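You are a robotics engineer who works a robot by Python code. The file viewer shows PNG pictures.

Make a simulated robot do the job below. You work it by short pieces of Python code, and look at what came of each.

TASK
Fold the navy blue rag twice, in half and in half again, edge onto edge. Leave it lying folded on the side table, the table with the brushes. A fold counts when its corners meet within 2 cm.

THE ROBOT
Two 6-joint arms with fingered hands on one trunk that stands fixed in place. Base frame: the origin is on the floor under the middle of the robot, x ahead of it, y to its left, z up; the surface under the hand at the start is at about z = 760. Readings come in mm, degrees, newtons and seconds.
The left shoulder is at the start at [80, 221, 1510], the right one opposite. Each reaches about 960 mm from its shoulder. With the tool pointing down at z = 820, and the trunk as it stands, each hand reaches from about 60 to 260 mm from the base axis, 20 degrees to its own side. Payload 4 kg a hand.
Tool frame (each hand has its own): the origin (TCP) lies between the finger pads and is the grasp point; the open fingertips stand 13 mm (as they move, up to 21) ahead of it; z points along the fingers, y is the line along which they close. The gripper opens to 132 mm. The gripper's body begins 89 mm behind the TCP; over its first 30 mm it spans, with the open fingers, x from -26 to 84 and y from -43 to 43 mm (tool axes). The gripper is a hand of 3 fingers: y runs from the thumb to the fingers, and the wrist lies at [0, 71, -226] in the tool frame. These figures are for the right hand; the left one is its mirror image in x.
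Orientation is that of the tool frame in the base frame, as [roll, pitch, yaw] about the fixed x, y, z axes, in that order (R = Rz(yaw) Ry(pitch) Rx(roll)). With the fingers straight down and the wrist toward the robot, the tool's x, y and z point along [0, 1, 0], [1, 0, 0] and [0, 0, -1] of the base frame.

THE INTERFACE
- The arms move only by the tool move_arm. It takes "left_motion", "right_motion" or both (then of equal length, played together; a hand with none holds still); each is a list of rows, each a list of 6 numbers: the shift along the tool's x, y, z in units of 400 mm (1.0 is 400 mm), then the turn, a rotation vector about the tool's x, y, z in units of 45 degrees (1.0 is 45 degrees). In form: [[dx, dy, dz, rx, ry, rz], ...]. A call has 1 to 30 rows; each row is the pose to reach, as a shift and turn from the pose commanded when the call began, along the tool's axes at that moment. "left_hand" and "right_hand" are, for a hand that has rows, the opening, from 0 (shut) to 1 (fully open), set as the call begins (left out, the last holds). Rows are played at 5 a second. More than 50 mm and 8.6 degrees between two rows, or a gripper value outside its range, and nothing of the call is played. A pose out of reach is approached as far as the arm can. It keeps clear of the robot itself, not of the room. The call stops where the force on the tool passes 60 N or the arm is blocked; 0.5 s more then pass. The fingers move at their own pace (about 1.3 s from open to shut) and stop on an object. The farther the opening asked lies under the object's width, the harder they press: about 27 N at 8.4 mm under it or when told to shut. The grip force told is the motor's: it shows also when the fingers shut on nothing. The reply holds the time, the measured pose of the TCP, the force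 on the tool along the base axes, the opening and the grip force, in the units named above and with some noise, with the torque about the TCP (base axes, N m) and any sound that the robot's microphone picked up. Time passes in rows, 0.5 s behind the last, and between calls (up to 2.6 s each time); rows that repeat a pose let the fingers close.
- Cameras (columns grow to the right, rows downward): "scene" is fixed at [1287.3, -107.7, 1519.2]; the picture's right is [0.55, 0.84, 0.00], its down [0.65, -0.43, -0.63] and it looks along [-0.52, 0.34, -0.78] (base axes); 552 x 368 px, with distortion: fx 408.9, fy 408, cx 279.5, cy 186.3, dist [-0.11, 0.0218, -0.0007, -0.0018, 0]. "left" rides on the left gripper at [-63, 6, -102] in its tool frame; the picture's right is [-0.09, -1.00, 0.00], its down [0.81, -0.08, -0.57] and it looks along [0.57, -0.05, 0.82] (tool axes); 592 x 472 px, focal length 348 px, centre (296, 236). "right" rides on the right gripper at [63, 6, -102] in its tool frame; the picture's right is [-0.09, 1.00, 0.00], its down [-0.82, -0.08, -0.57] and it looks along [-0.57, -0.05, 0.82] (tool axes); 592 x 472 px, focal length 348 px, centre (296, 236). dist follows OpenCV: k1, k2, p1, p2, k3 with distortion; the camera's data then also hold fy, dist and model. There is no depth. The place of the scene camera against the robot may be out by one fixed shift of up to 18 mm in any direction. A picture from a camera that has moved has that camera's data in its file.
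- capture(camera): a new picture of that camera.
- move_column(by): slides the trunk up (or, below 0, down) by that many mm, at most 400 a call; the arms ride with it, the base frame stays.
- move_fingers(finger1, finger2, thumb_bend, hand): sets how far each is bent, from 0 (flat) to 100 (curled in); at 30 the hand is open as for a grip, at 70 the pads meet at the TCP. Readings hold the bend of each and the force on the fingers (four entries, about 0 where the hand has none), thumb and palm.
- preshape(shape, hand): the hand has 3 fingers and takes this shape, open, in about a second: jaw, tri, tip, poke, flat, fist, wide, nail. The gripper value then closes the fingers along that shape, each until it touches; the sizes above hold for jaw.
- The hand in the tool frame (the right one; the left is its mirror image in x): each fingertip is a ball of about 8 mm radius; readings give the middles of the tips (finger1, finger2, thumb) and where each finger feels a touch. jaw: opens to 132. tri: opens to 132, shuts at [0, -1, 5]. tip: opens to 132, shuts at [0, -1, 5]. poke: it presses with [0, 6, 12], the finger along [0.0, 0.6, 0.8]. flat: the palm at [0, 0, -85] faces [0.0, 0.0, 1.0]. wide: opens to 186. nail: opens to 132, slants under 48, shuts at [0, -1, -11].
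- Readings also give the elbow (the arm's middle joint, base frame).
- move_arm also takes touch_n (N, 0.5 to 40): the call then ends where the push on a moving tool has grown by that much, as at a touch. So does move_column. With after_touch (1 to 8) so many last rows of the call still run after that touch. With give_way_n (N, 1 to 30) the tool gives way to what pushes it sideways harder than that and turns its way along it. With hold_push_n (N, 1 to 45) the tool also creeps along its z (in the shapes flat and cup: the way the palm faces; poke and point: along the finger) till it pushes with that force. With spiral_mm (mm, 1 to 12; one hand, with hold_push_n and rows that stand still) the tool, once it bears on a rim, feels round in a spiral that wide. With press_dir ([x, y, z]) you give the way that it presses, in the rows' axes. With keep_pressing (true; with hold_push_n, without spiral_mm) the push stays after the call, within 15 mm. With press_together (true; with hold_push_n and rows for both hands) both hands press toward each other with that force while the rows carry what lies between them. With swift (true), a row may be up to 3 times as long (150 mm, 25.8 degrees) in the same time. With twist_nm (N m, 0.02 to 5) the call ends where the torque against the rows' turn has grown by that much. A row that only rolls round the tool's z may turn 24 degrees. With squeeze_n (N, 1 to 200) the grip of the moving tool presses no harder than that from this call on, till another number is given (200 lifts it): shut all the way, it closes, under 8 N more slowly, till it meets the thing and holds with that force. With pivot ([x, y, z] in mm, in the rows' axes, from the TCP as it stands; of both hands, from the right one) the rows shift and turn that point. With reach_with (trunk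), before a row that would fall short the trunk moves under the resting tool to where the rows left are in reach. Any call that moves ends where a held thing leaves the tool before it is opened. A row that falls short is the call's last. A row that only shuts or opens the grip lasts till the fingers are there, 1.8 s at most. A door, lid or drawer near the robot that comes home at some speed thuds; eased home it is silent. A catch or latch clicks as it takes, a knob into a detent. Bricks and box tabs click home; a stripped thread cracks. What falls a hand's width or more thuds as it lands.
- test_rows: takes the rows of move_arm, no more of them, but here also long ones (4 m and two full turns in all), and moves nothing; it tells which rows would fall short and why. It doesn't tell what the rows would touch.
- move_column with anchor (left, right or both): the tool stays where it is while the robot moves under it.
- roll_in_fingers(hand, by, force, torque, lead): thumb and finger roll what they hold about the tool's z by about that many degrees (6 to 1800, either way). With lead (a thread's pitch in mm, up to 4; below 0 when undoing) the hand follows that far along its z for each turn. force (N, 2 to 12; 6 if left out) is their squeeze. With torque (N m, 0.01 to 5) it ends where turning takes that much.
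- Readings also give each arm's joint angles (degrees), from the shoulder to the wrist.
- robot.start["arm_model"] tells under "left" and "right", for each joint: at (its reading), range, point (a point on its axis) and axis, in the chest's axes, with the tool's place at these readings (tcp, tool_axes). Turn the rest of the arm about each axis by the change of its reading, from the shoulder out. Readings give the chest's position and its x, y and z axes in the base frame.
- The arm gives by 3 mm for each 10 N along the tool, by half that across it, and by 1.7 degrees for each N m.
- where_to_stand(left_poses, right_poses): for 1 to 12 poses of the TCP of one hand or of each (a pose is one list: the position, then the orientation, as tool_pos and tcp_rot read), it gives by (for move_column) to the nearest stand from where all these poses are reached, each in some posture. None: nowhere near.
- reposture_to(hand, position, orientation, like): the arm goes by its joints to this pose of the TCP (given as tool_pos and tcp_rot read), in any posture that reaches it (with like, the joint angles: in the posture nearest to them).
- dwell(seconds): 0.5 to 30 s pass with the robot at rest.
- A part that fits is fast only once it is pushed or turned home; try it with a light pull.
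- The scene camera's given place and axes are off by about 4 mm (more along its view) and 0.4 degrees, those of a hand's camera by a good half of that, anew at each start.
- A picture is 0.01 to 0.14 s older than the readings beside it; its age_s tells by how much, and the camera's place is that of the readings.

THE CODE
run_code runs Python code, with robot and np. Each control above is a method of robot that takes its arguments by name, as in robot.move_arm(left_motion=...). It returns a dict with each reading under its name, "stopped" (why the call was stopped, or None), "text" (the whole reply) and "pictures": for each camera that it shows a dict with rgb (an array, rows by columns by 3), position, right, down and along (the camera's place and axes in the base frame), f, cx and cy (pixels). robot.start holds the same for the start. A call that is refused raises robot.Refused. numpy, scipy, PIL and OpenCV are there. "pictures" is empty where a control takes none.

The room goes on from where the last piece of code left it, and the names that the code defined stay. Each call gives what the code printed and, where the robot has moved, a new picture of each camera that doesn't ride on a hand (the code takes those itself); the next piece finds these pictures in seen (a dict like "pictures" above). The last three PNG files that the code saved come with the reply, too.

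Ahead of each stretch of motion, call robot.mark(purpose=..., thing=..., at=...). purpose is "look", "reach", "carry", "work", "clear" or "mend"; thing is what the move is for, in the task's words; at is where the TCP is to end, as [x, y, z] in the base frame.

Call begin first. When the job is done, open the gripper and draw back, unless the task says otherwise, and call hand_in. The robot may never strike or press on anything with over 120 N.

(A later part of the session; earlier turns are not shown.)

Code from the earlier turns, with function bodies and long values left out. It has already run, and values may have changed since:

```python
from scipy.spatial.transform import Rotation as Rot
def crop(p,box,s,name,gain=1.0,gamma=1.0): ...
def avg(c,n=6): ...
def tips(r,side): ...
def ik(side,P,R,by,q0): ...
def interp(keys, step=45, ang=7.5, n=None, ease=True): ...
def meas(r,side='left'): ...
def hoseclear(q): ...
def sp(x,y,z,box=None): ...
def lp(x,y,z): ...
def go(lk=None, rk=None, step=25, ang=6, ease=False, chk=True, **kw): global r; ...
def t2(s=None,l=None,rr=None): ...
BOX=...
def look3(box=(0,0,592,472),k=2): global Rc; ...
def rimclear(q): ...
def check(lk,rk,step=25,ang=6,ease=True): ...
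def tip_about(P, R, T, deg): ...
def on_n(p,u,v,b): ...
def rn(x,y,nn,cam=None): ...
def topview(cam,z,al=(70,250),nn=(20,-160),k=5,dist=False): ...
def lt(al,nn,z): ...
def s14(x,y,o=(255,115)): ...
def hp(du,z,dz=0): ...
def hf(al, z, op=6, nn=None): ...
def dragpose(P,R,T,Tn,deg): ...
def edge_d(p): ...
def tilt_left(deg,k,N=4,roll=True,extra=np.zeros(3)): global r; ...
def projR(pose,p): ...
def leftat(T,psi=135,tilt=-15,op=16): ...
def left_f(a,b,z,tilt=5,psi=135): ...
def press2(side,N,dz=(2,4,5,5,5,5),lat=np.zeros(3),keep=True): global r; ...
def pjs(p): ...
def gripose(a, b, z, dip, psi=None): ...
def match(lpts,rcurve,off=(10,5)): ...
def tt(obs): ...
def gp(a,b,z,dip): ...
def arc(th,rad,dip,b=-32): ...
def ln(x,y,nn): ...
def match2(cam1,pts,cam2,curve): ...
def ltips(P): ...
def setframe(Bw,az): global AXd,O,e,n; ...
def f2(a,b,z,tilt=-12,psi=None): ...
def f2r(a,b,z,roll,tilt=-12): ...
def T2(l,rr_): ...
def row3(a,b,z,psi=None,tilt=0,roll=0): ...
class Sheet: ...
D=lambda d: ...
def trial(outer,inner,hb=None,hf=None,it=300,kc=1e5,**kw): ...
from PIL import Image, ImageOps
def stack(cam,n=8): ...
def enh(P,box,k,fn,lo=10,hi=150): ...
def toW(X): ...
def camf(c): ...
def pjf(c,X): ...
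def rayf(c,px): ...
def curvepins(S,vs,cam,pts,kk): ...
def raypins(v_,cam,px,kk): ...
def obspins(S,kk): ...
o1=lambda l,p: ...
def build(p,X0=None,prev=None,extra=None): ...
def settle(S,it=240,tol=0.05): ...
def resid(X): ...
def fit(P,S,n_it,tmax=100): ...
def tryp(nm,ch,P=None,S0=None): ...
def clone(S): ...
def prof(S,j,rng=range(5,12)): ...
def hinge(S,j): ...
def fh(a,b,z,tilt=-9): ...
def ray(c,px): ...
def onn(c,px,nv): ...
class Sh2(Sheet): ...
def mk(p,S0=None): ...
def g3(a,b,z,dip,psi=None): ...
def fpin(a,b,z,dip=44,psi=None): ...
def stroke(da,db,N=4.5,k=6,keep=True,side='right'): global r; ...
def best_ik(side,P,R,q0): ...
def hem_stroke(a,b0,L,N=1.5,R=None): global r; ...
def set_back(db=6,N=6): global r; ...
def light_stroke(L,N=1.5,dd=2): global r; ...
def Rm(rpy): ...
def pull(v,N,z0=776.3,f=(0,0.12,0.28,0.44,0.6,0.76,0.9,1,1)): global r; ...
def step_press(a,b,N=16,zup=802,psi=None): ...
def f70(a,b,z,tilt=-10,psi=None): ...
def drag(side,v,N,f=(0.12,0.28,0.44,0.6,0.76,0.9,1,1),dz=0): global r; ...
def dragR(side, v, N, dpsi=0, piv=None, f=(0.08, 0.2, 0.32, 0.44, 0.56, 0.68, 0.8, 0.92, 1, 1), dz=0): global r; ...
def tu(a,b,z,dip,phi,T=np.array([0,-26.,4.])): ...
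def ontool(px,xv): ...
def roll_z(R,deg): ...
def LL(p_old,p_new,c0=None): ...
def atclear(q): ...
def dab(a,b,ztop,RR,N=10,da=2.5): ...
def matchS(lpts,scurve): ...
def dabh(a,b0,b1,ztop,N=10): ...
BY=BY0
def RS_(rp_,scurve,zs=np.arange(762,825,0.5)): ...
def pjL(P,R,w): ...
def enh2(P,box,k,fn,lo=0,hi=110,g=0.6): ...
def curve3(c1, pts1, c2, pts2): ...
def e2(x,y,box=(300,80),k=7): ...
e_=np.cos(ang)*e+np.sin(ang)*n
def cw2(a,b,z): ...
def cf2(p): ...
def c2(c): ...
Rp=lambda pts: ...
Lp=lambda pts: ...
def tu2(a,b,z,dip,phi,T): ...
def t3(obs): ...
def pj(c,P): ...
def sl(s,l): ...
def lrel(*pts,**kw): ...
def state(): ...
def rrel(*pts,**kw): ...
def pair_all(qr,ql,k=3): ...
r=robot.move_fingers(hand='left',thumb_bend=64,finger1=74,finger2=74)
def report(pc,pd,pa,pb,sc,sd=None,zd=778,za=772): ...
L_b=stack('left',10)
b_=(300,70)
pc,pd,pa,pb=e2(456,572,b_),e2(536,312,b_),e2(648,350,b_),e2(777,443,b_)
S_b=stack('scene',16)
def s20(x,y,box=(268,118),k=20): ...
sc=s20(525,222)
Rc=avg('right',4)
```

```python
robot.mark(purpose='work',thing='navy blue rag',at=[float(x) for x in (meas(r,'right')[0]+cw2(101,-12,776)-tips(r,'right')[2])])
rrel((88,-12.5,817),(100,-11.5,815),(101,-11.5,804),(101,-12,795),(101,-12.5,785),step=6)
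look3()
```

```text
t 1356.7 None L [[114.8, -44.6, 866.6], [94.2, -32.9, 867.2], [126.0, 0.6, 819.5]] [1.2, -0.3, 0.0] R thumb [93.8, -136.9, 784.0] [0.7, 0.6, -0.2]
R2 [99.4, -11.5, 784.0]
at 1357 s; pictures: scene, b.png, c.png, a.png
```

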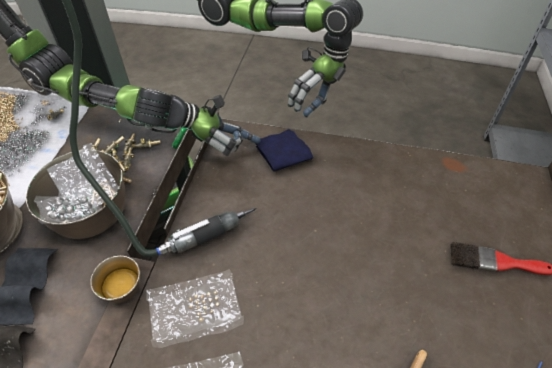

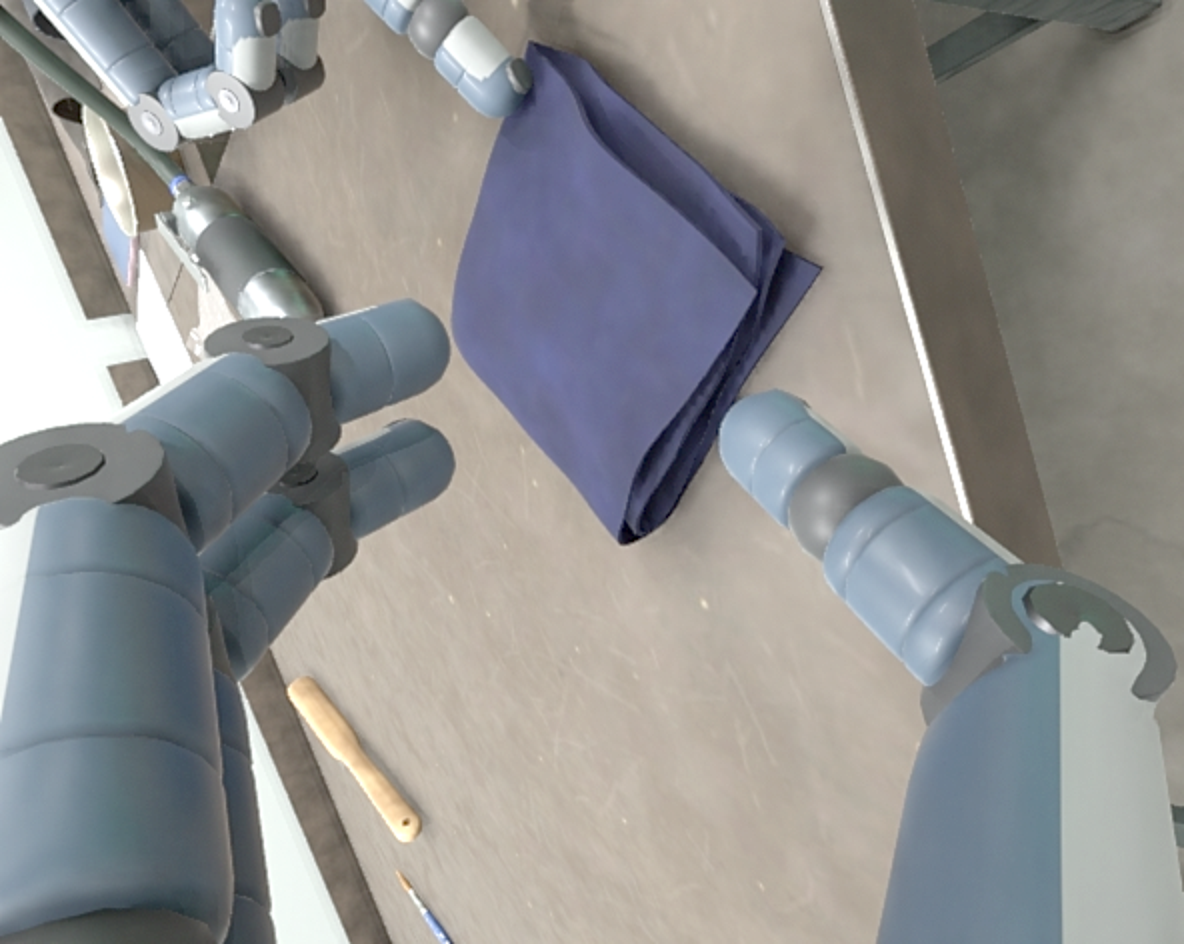

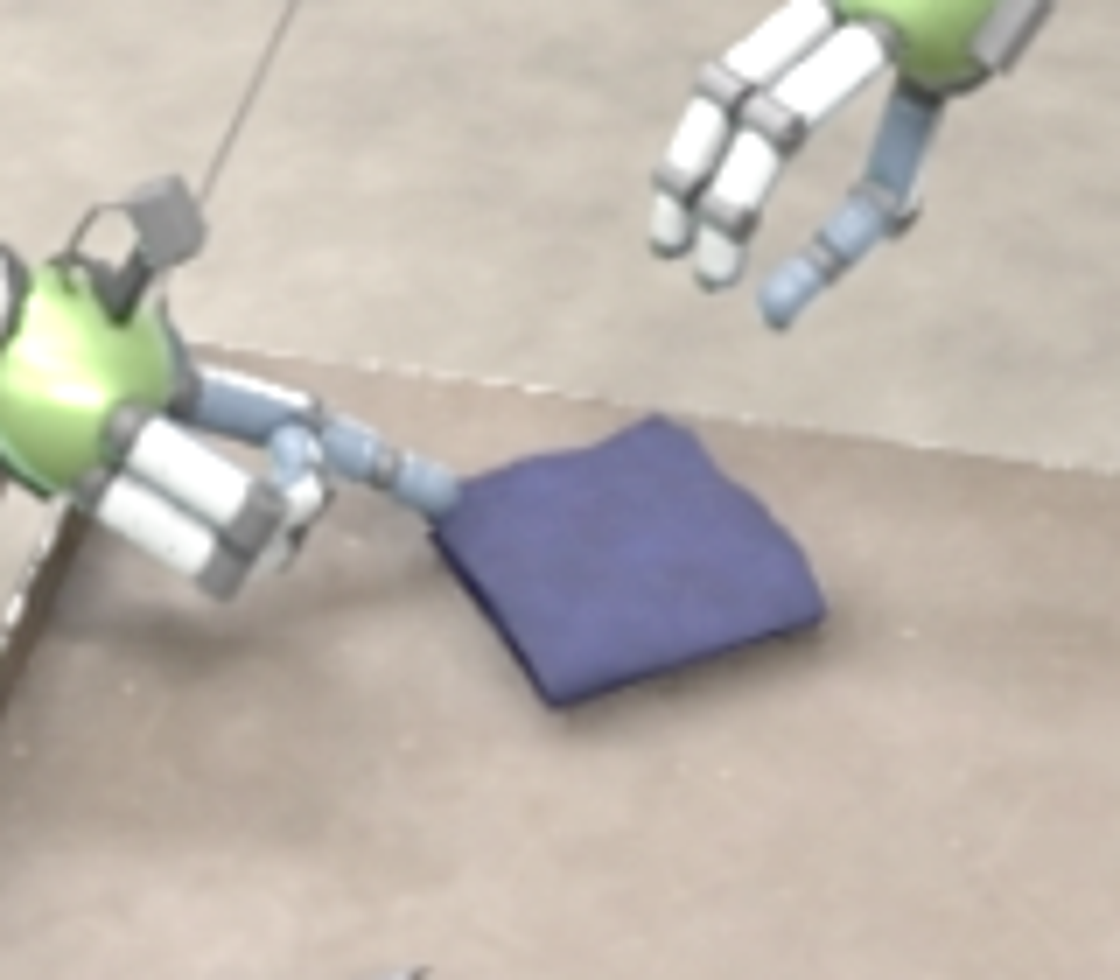

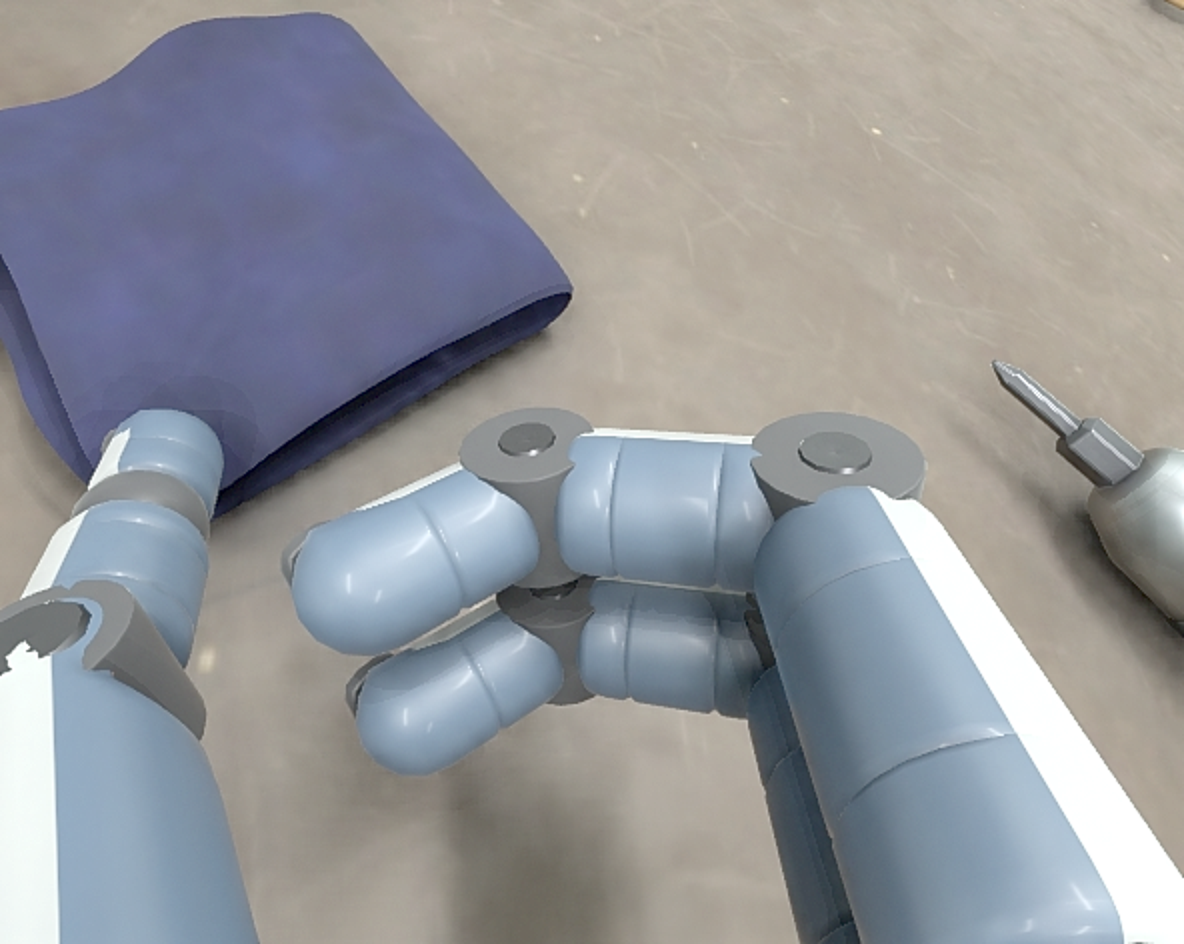

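```python
press2('right',16,dz=(2,4,6,6,6,6,6,6,6,6,6,6),lat=1.5*e_)
print(cf2(tips(r,'right')[2]))
look3()
```

```text
t 1359.4 None L [[116.3, -45.5, 868.8], [95.7, -33.7, 869.4], [127.5, -0.3, 821.7]] [0.1, 0.8, -0.1] R thumb [95.1, -138.5, 773.1] [-1.0, -1.5, 15.4]
[101.  -12.8 773.1]
at 1359 s; pictures: scene, b.png, c.png, a.png
```

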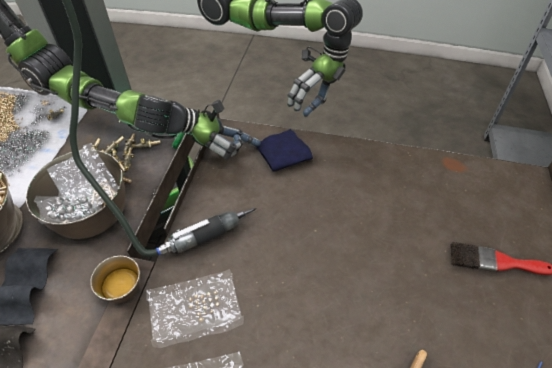

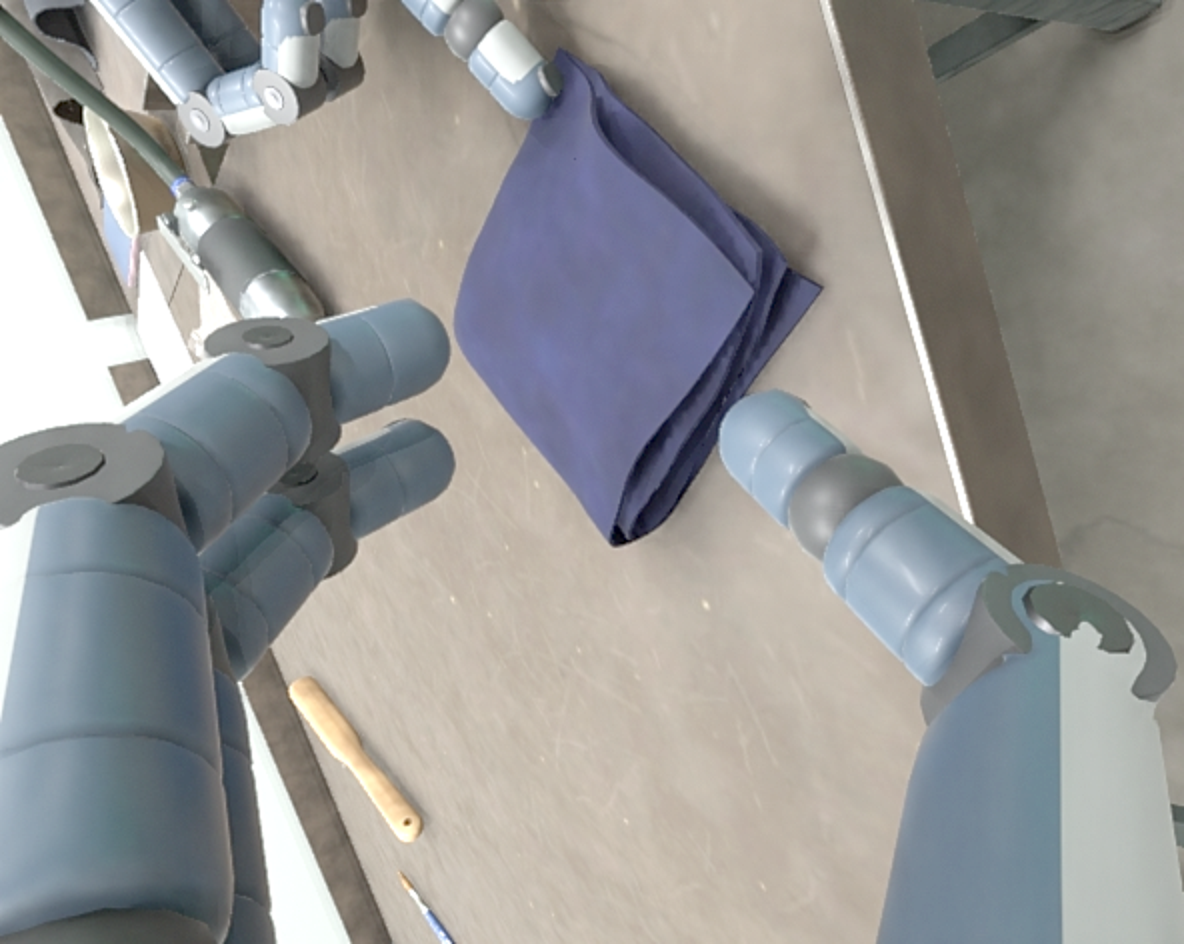

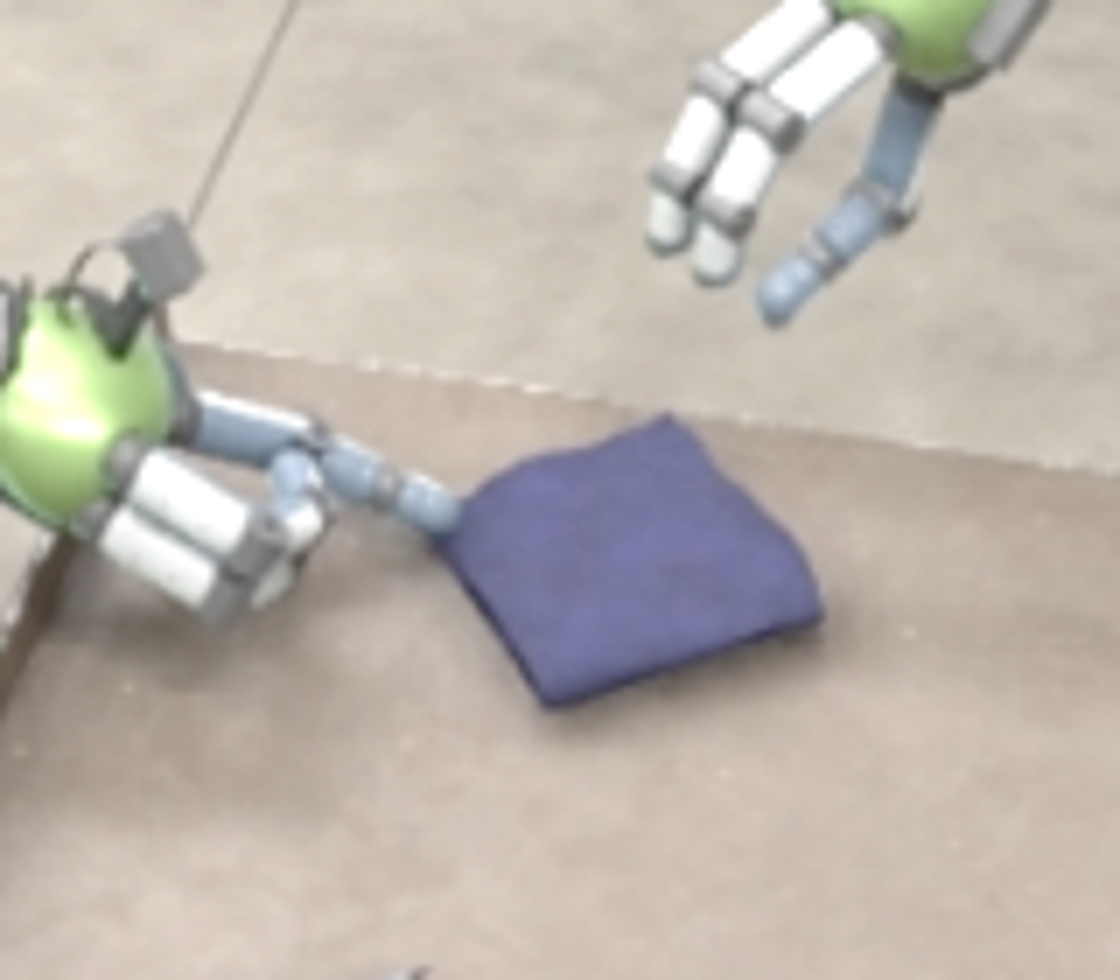

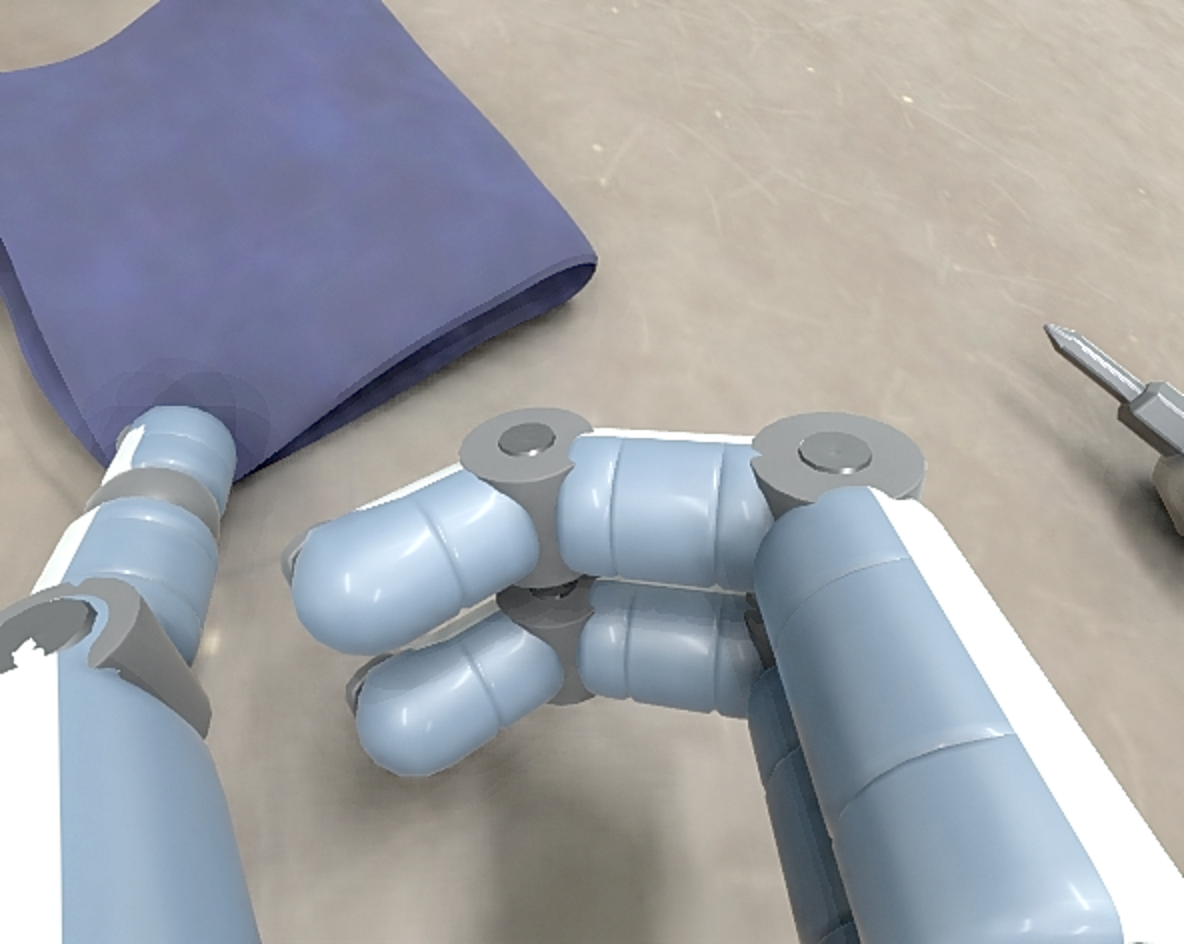

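```python
T=cf2(tips(r,'right')[2])
robot.mark(purpose='clear',thing='navy blue rag',at=[float(x) for x in (meas(r,'right')[0]+np.array([0,0,45.]))])
rrel((T[0],T[1],790),(T[0],T[1],805),(T[0],T[1]-1,818),(T[0],T[1]-8,834),step=5)
look3()
L_b=stack('left',10); enh2(L_b,(300,70,440,210),7,'a.png',hi=130)
S_b=stack('scene',16); enh2(S_b,(245,118,320,178),14,'c.png',hi=170,g=0.7)
```

```text
t 1362.8 None L [[115.2, -45.1, 868.0], [94.6, -33.4, 868.6], [126.3, 0.1, 820.9]] [0.6, 0.4, 0.1] R thumb [96.4, -145.5, 822.8] [-0.7, 0.7, 0.8]
R2 [103.7, -19.4, 822.8]
at 1363 s; pictures: scene, b.png, a.png, c.png
```

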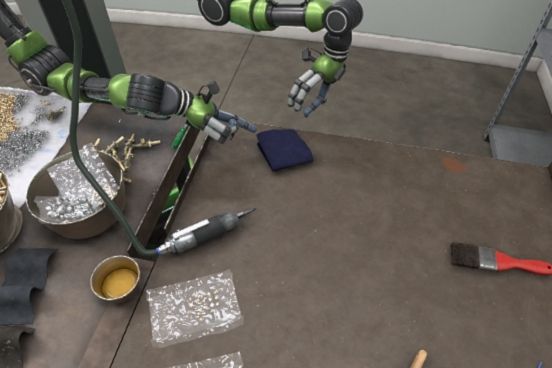

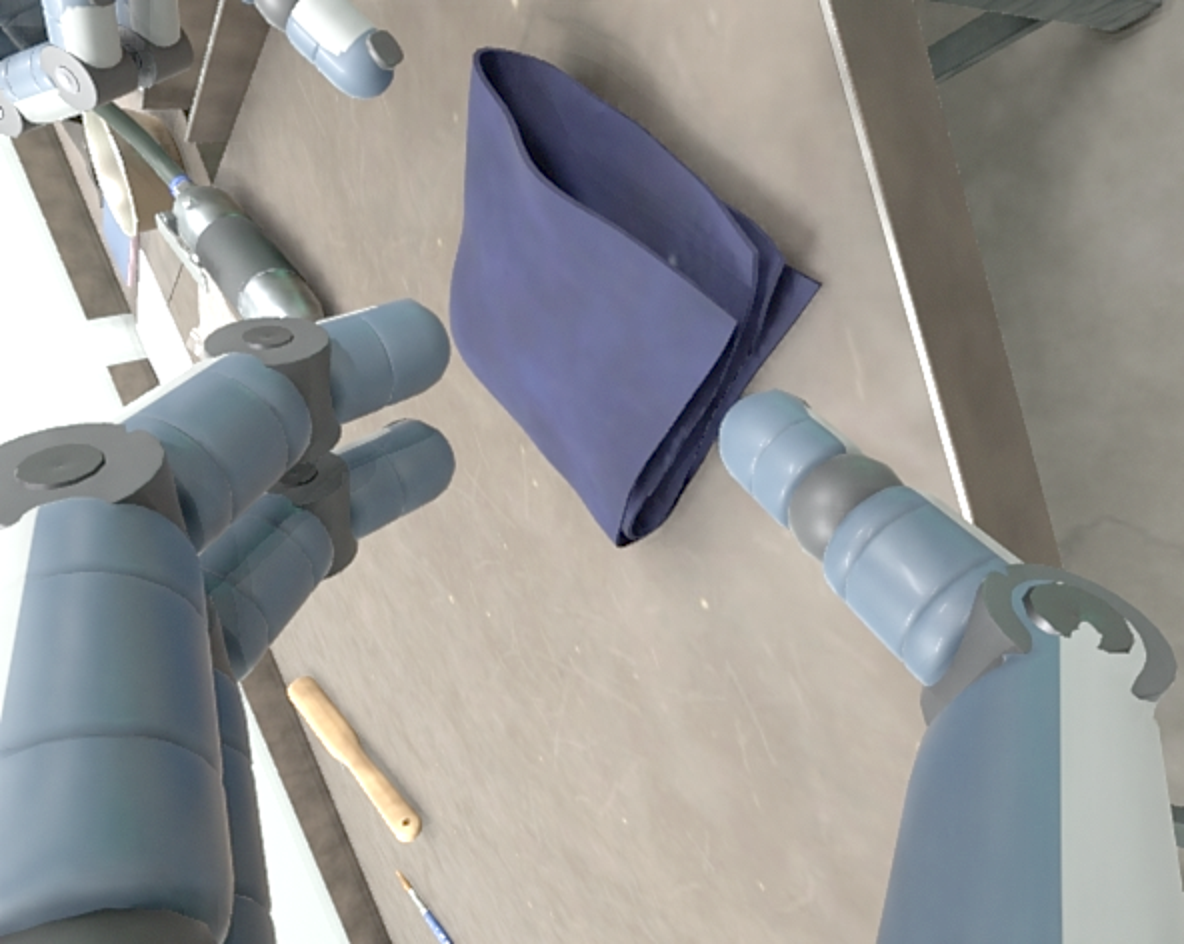

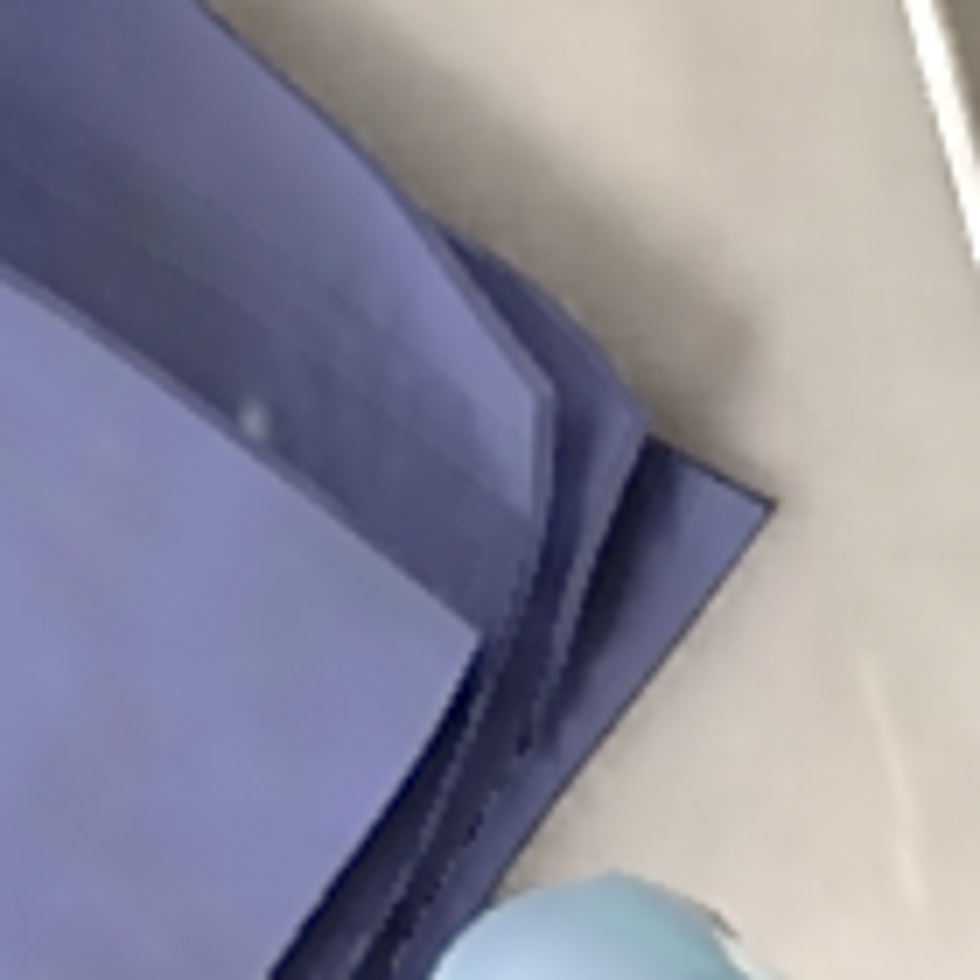

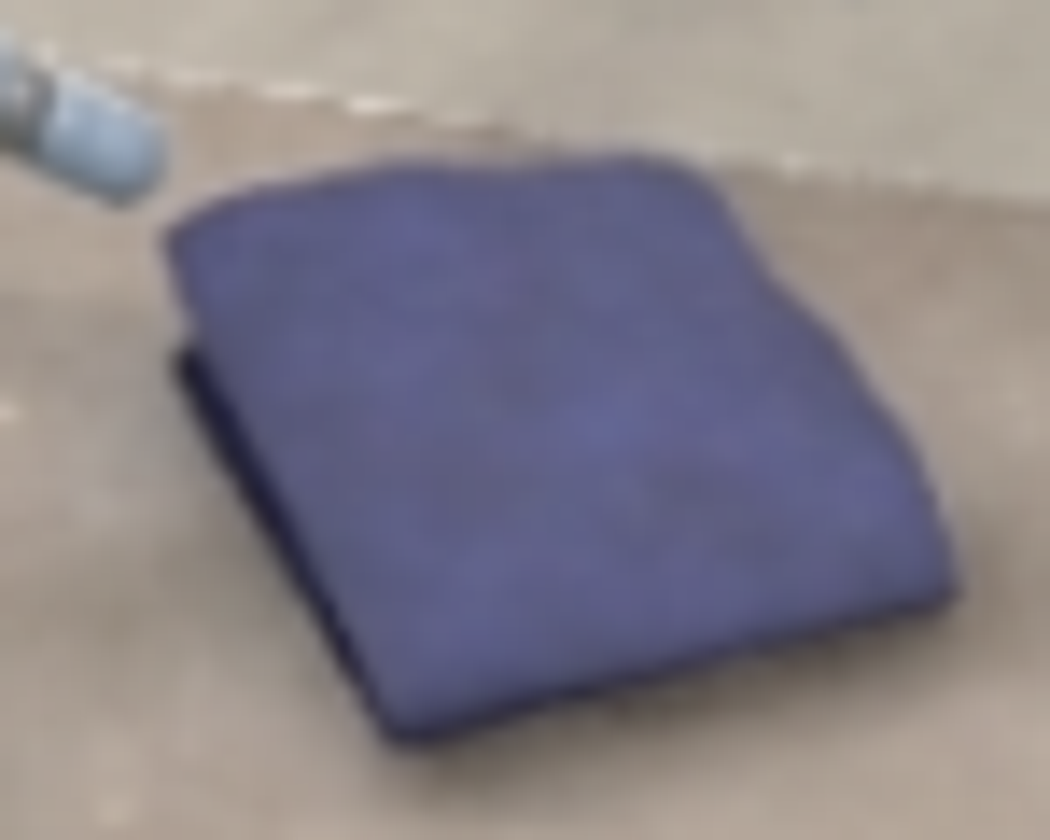

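```python
pc,pd,pa,pb=e2(482,636,b_),e2(545,395,b_),e2(651,428,b_),e2(777,505,b_)
enh2(S_b,(278,120,308,150),30,'c.png',hi=170,g=0.7)
for xy in ((712,182),(705,176),(720,190)):
    sc=s20(*xy,box=(245,118),k=14); print(sl(sc,pc))
P_=report(pc,pd,pa,pb,s20(712,182,box=(245,118),k=14))
print('D?',sl(s20(640,155,box=(245,118),k=14),pd))
print('NR',sl(s20(163,238,box=(245,118),k=14),(476,52)))
```

```text
([90.5, 92.7, 782.6], 1.0)
([91.4, 92.5, 783.3], 0.2)
([89.4, 92.9, 781.5], 1.8)
{'A': [105.1, 90.6, 772.0], 'B': [102.2, 98.0, 763.5], 'C': [90.5, 92.7, 782.6], 'D': [105.3, 85.3, 778.0]} res 1.0 edge 21.2
{'AB': (7.9, 11.6), 'CD': (16.5, 17.2), 'AD': (5.3, 8.0), 'BC': (12.8, 23.0), 'AC': (14.8, 18.2), 'BD': (13.1, 19.5)}
D? ([105.7, 86.2, 779.1], 0.3)
NR ([108.6, -9.8, 794.6], 0.8)
at 1363 s; pictures: c.png
```

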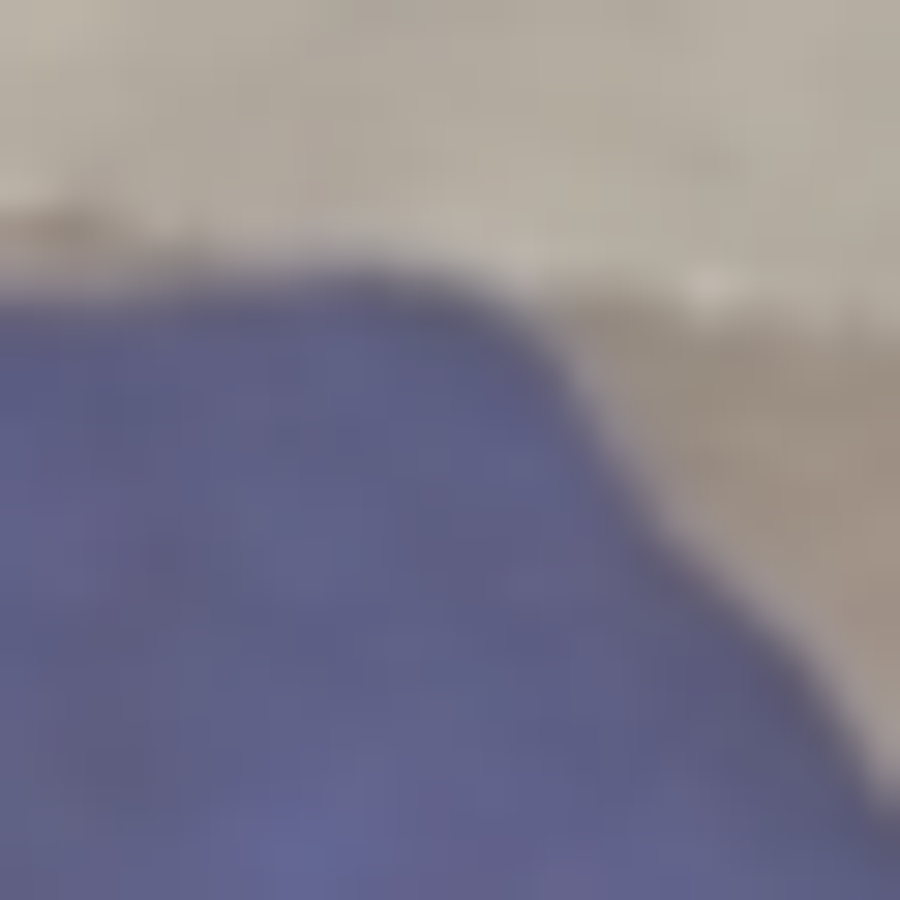

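```python
for z in (765,768,771): print('NL',z,c2(sp(*s20(176,352,box=(245,118),k=14),z)))
for side in ('left','right'):
    P,R=meas(r,side); print(side,P.round(1),[np.round(R.T@(t-P),1).tolist() for t in tips(r,side)],r[side+'_joint angles'])
S0=robot.start['pictures']['scene']['rgb']
im=np.vstack([np.array(S0),S_b['rgb'].astype('uint8')]); Image.fromarray(im).resize((1104,1472),Image.BICUBIC).save('a.png')
```

```text
NL 765 [548.2 500.  765. ]
NL 768 [551.1 499.1 768. ]
NL 771 [554.  498.3 771. ]
left [665.9 385.9 848. ] [[-11.7, 31.7, 5.2], [12.0, 31.7, 4.3], [-0.3, -33.5, 3.4]] [26.6, 44.7, 0.0, 59.7, 7.8, -106.5, -106.2]
right [686.5 204.8 851.5] [[11.7, -21.4, -43.9], [-11.8, -21.8, -43.7], [-0.5, -75.5, 4.4]] [-29.1, 27.0, 0.0, 76.6, 43.6, -66.0, 36.9]
at 1363 s; pictures: a.png
```

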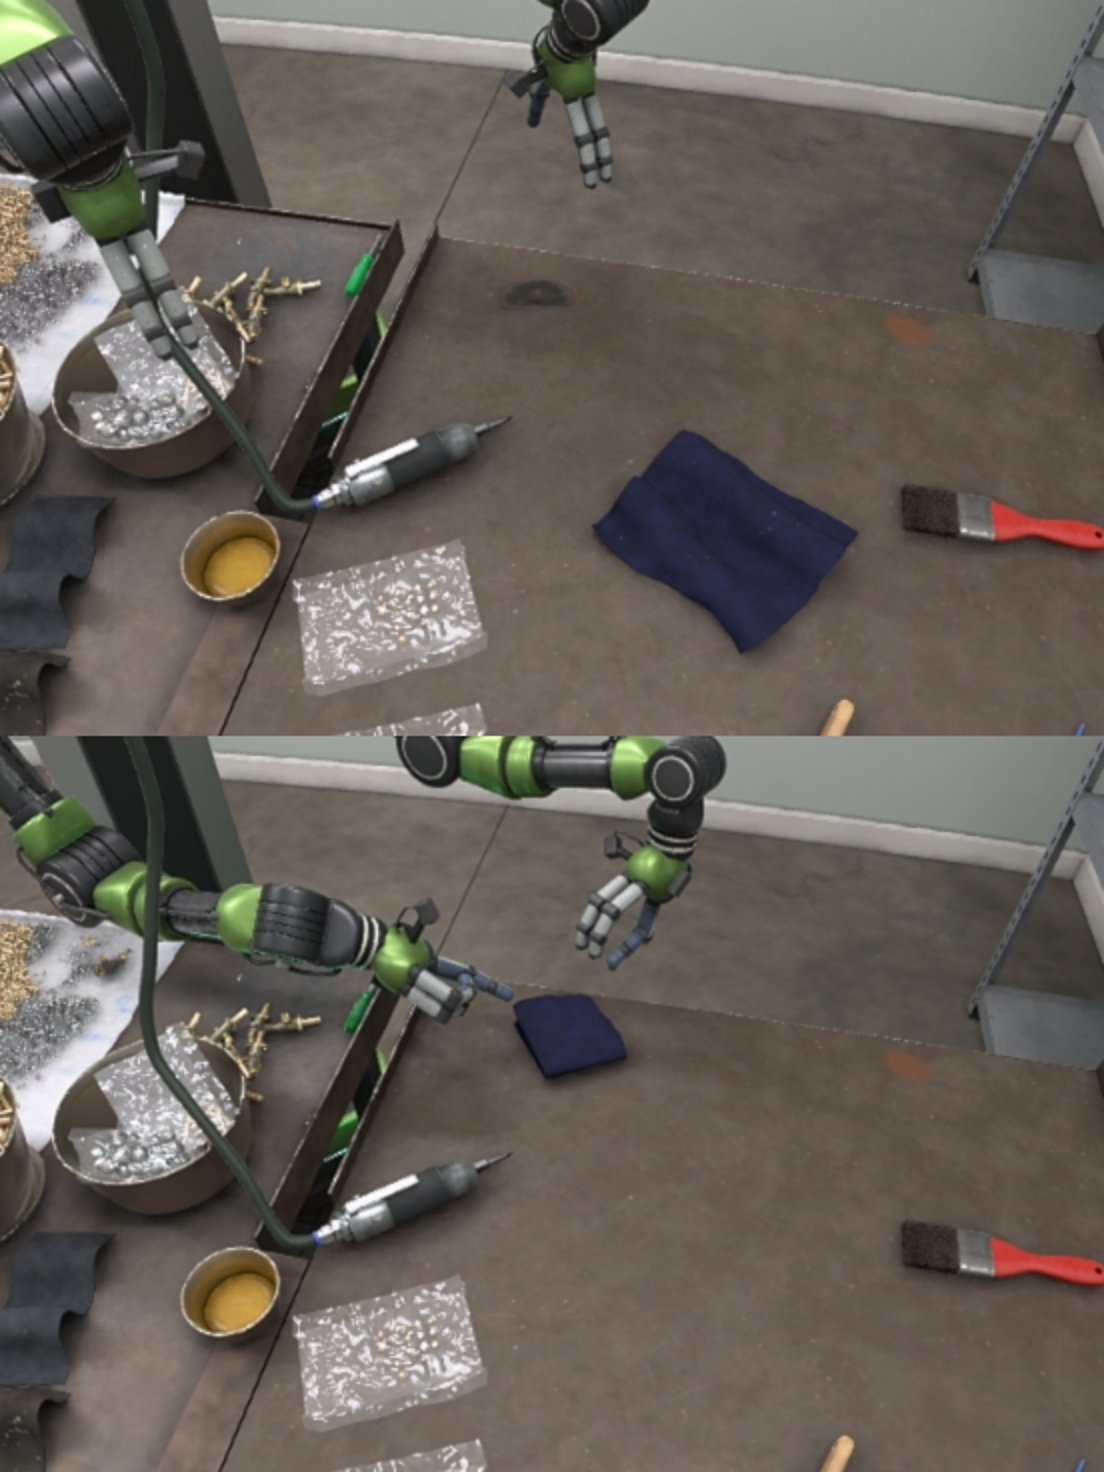

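```python
print('NL',[cf2(sp(*s20(176,352,box=(245,118),k=14),z)).tolist() for z in (765,768,771)])
PL,RL_=meas(r,'left'); PR,RR_=meas(r,'right')
TL=PL+np.array([-25,20,110.]); TR=PR+np.array([-45,-15,110.])
q=np.array(r['right_joint angles']); okk=True
for f in np.linspace(0,1,6):
    q,er=ik('right',PR+f*(TR-PR),RR_,BY,q); print(round(er,1),rimclear(q),hoseclear(q),atclear(q))
    okk&= er<3 and hoseclear(q)[0]>=25 and rimclear(q)>=18
if okk:
    robot.mark(purpose='clear',thing='navy blue rag',at=[float(x) for x in TL])
    print(go([(TL,RL_)],[(TR,RR_)],step=20,left_hand=1.0,right_hand=1.0))
    look3()
```

```text
NL [[107.6, -8.2, 765.0], [104.8, -9.3, 768.0], [102.0, -10.3, 771.0]]
0.0 74 (79, 12) 145
0.0 93 (73, 12) 164
0.0 113 (67, 13) 184
0.0 135 (58, 13) 205
0.0 152 (51, 13) 227
0.0 167 (45, 13) 249
rows 7 err 30.7 gap 91.0 hose 45.0 low 861.0
NOT RUN [[  0.   91.   75.  866. ]
 [  0.   96.   71.  864. ]
 [  0.  101.   65.  862. ]
 [  1.  107.   59.  862. ]
 [ 11.1 115.   54.  861. ]
 [ 21.  125.   49.  861. ]
 [ 30.7 136.   45.  862. ]]
False
at 1363 s; pictures: b.png, c.png, a.png
```

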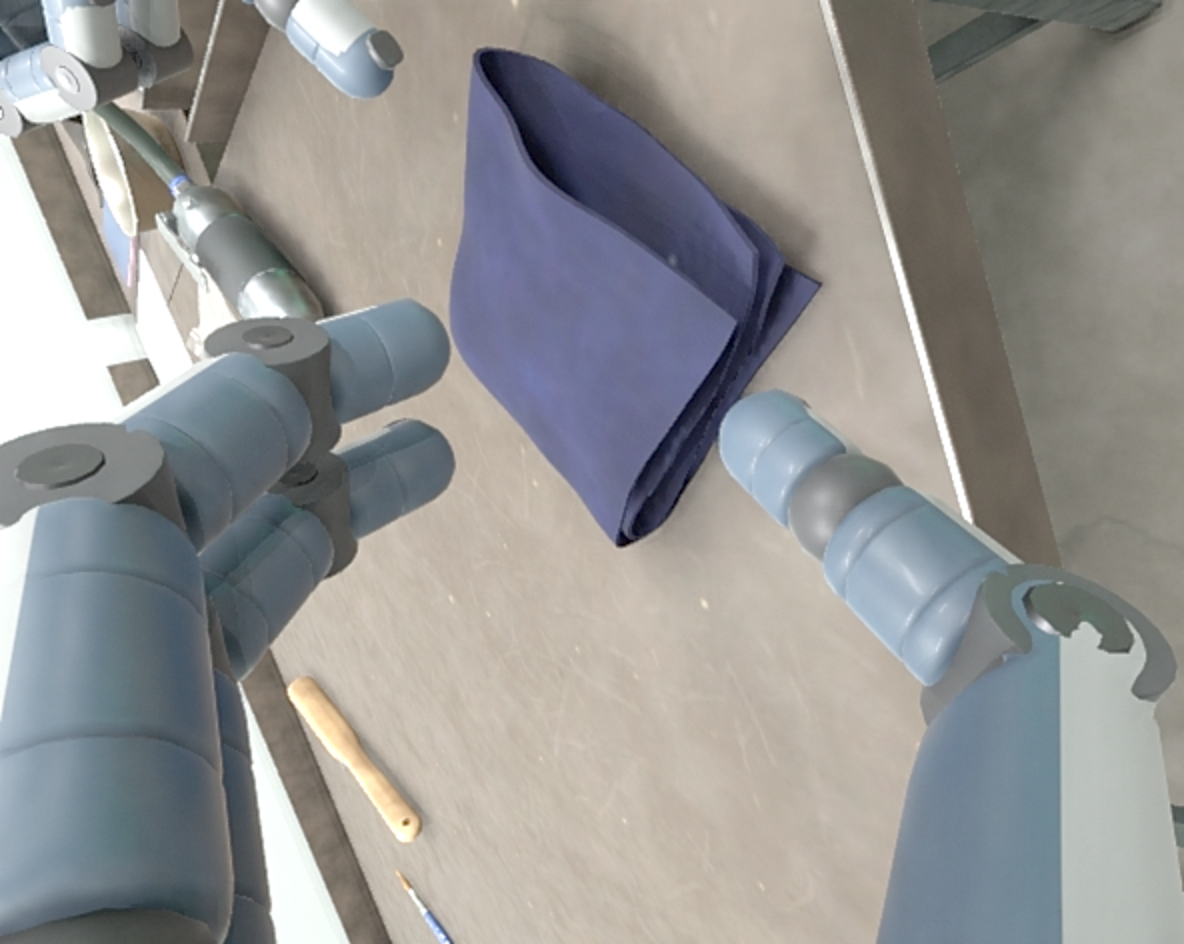

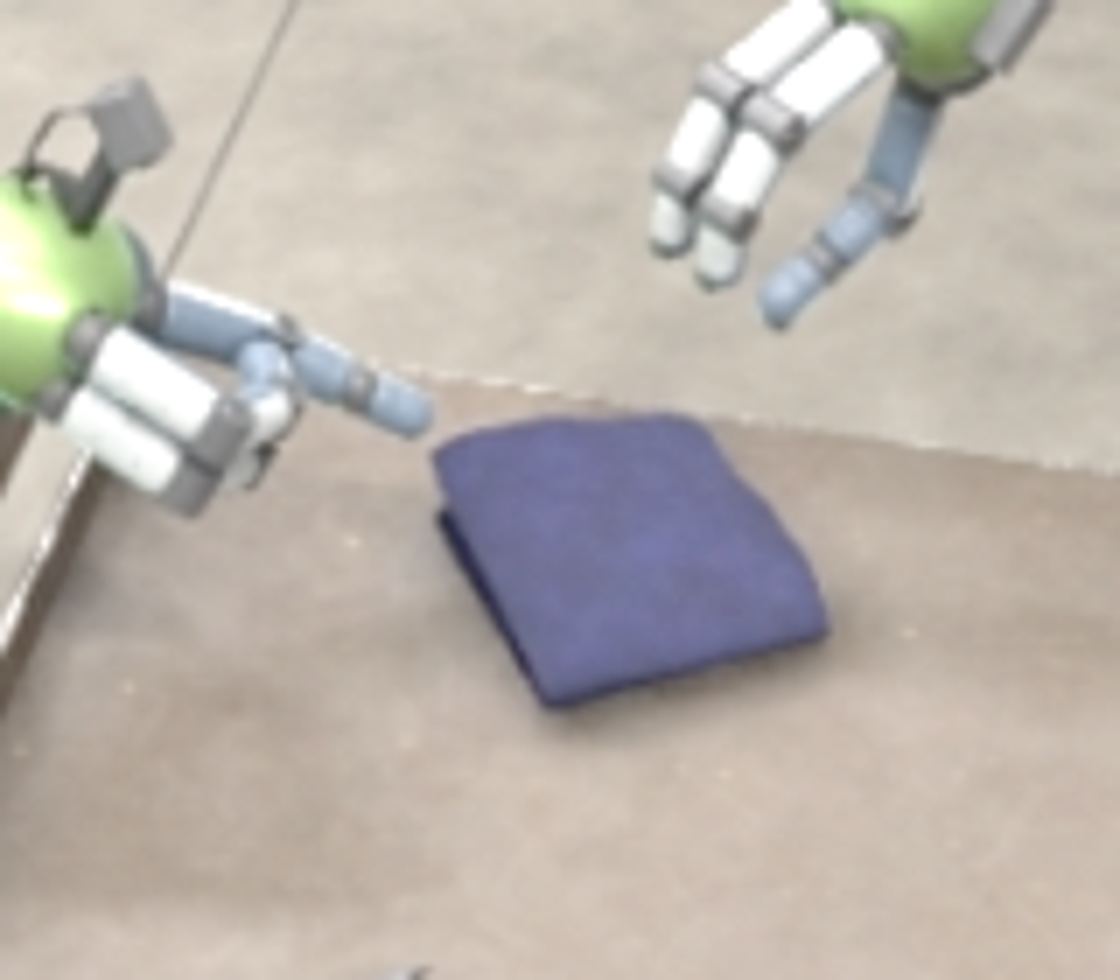

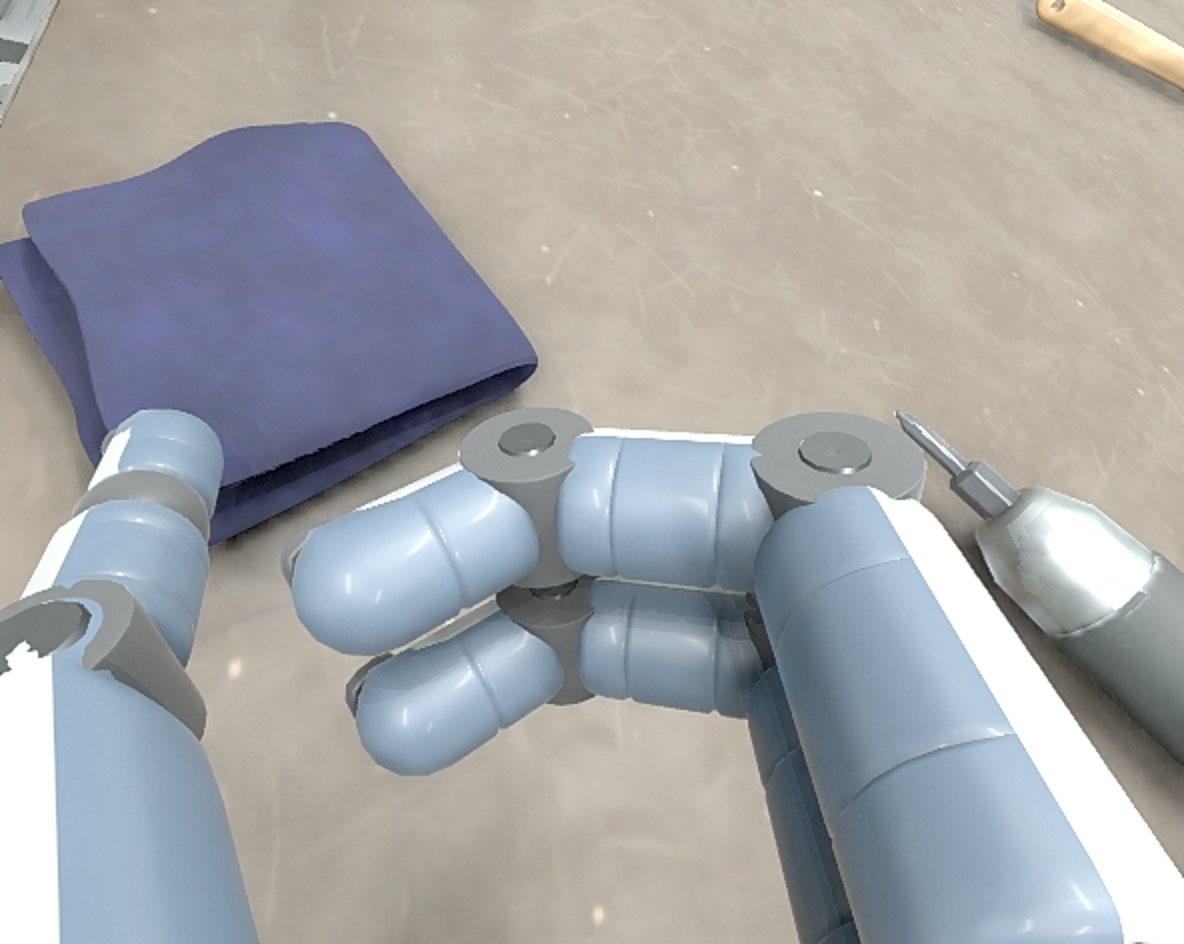

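```python
print('C left+right',c2(t2(l=pc,rr=(23,207))[0]),t2(l=pc,rr=(23,207))[1])
ql0=np.array(r['left_joint angles']); res=[]
for dx,dy in ((-25,20),(-40,0),(-40,40),(0,40)):
  for ax,nm in (((0,0,1),'z'),((1,0,0),'x'),((0,1,0),'y')):
    for a in (-25,-15,15,25):
        Rt=Rot.from_rotvec(np.radians(a)*np.array(ax,float)).as_matrix()@RL_
        Tt=PL+np.array([dx,dy,110.]); q=ql0.copy(); em=0
        for p in interp([(PL,RL_),(Tt,Rt)],step=20,ang=6):
            q,er=ik('left',*p,BY,q); em=max(em,er)
        if em<1: res.append((dx,dy,nm,a,np.round(q).tolist()))
for x in res: print(x)
```

```text
C left+right [ 94.3  92.7 784.7] 1.8
(-25, 20, 'y', -25, [33.0, 37.0, 0.0, 90.0, 22.0, -107.0, -107.0])
(-25, 20, 'y', -15, [32.0, 41.0, 0.0, 84.0, 16.0, -114.0, -106.0])
(-40, 0, 'y', -25, [32.0, 33.0, 0.0, 96.0, 22.0, -109.0, -105.0])
(-40, 40, 'y', -25, [36.0, 36.0, 0.0, 90.0, 23.0, -108.0, -109.0])
(-40, 40, 'y', -15, [34.0, 41.0, 0.0, 84.0, 17.0, -115.0, -108.0])
(0, 40, 'z', -25, [27.0, 66.0, 0.0, 38.0, 6.0, -108.0, -132.0])
(0, 40, 'z', -15, [28.0, 61.0, 0.0, 47.0, 7.0, -112.0, -123.0])
(0, 40, 'x', -25, [35.0, 63.0, 0.0, 31.0, 29.0, -111.0, -110.0])
(0, 40, 'x', -15, [33.0, 59.0, 0.0, 45.0, 21.0, -114.0, -108.0])
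(0, 40, 'y', -25, [34.0, 41.0, 0.0, 82.0, 21.0, -104.0, -109.0])
(0, 40, 'y', -15, [32.0, 46.0, 0.0, 74.0, 16.0, -110.0, -108.0])
at 1363 s; pictures: none, as the robot has not moved
```

```python
TL=PL+np.array([-25,20,110.]); RLt=Rot.from_rotvec(np.radians(-22)*np.array([0,1.,0])).as_matrix()@RL_
robot.mark(purpose='clear',thing='navy blue rag',at=[float(x) for x in TL])
print(go([(TL,RLt)],[(TR,RR_)],step=18,left_hand=1.0,right_hand=1.0))
print(r['text'][:900])
look3()
```

```text
rows 7 err 0.0 gap 90.0 hose 45.0 low 861.0
t 1365.2 None L [[153.6, -65.5, 1004.2], [133.9, -55.4, 1013.4], [151.4, 42.6, 901.4]] [-0.1, -0.3, 0.2] R thumb [135.4, -173.3, 930.0] [0.8, 0.1, 0.2]
True
t: 1365.2
left_tool_pos: [638.3, 407.4, 958.1]
left_tcp_rot: [128.8, -21.8, 9.1]
left_contact_force: [-0.1, -0.3, 0.2]
left_moment: [-0.02, -0.05, 0.03]
left_grip_width: 131.2
left_finger_force: 0.0
left_shape: tri
left_bend: [30.0, 30.0, 30.0]
left_finger forces: [0.0, 0.0, 0.0, 0.0, 0.0, 0.0]
left_fingertips: [[-12.4, 73.8, 4.7], [11.6, 74.5, 5.0], [-0.2, -74.9, 4.1]]
left_joint angles: [33.3, 36.9, 0.0, 89.7, 20.3, -109.6, -106.6]
left_elbow: [295.0, 360.2, 968.7]
right_tool_pos: [640.4, 191.9, 958.7]
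right_tcp_rot: [140.5, -56.6, 77.5]
right_contact_force: [0.8, 0.1, 0.2]
right_moment: [-0.02, 0.01, 0.03]
right_grip_width: 131.3
right_finger_force: 0.0
right_shape: jaw
right_bend: [30.0, 30.0, 30.0]
right_finger forces: [0.1, 0.0, 0.0, 0.0, 0.0, 0.1]
right_fingertips: [[11.6, 74.1, 5.1], [-11.4, 73.7, 4.5], [-0.5, -75.5, 4.4]]
right_joint angles: [-30.2, 25.1, 0.0, 98.6, 38.9, -80.5,
at 1365 s; pictures: scene, b.png, c.png, a.png
```

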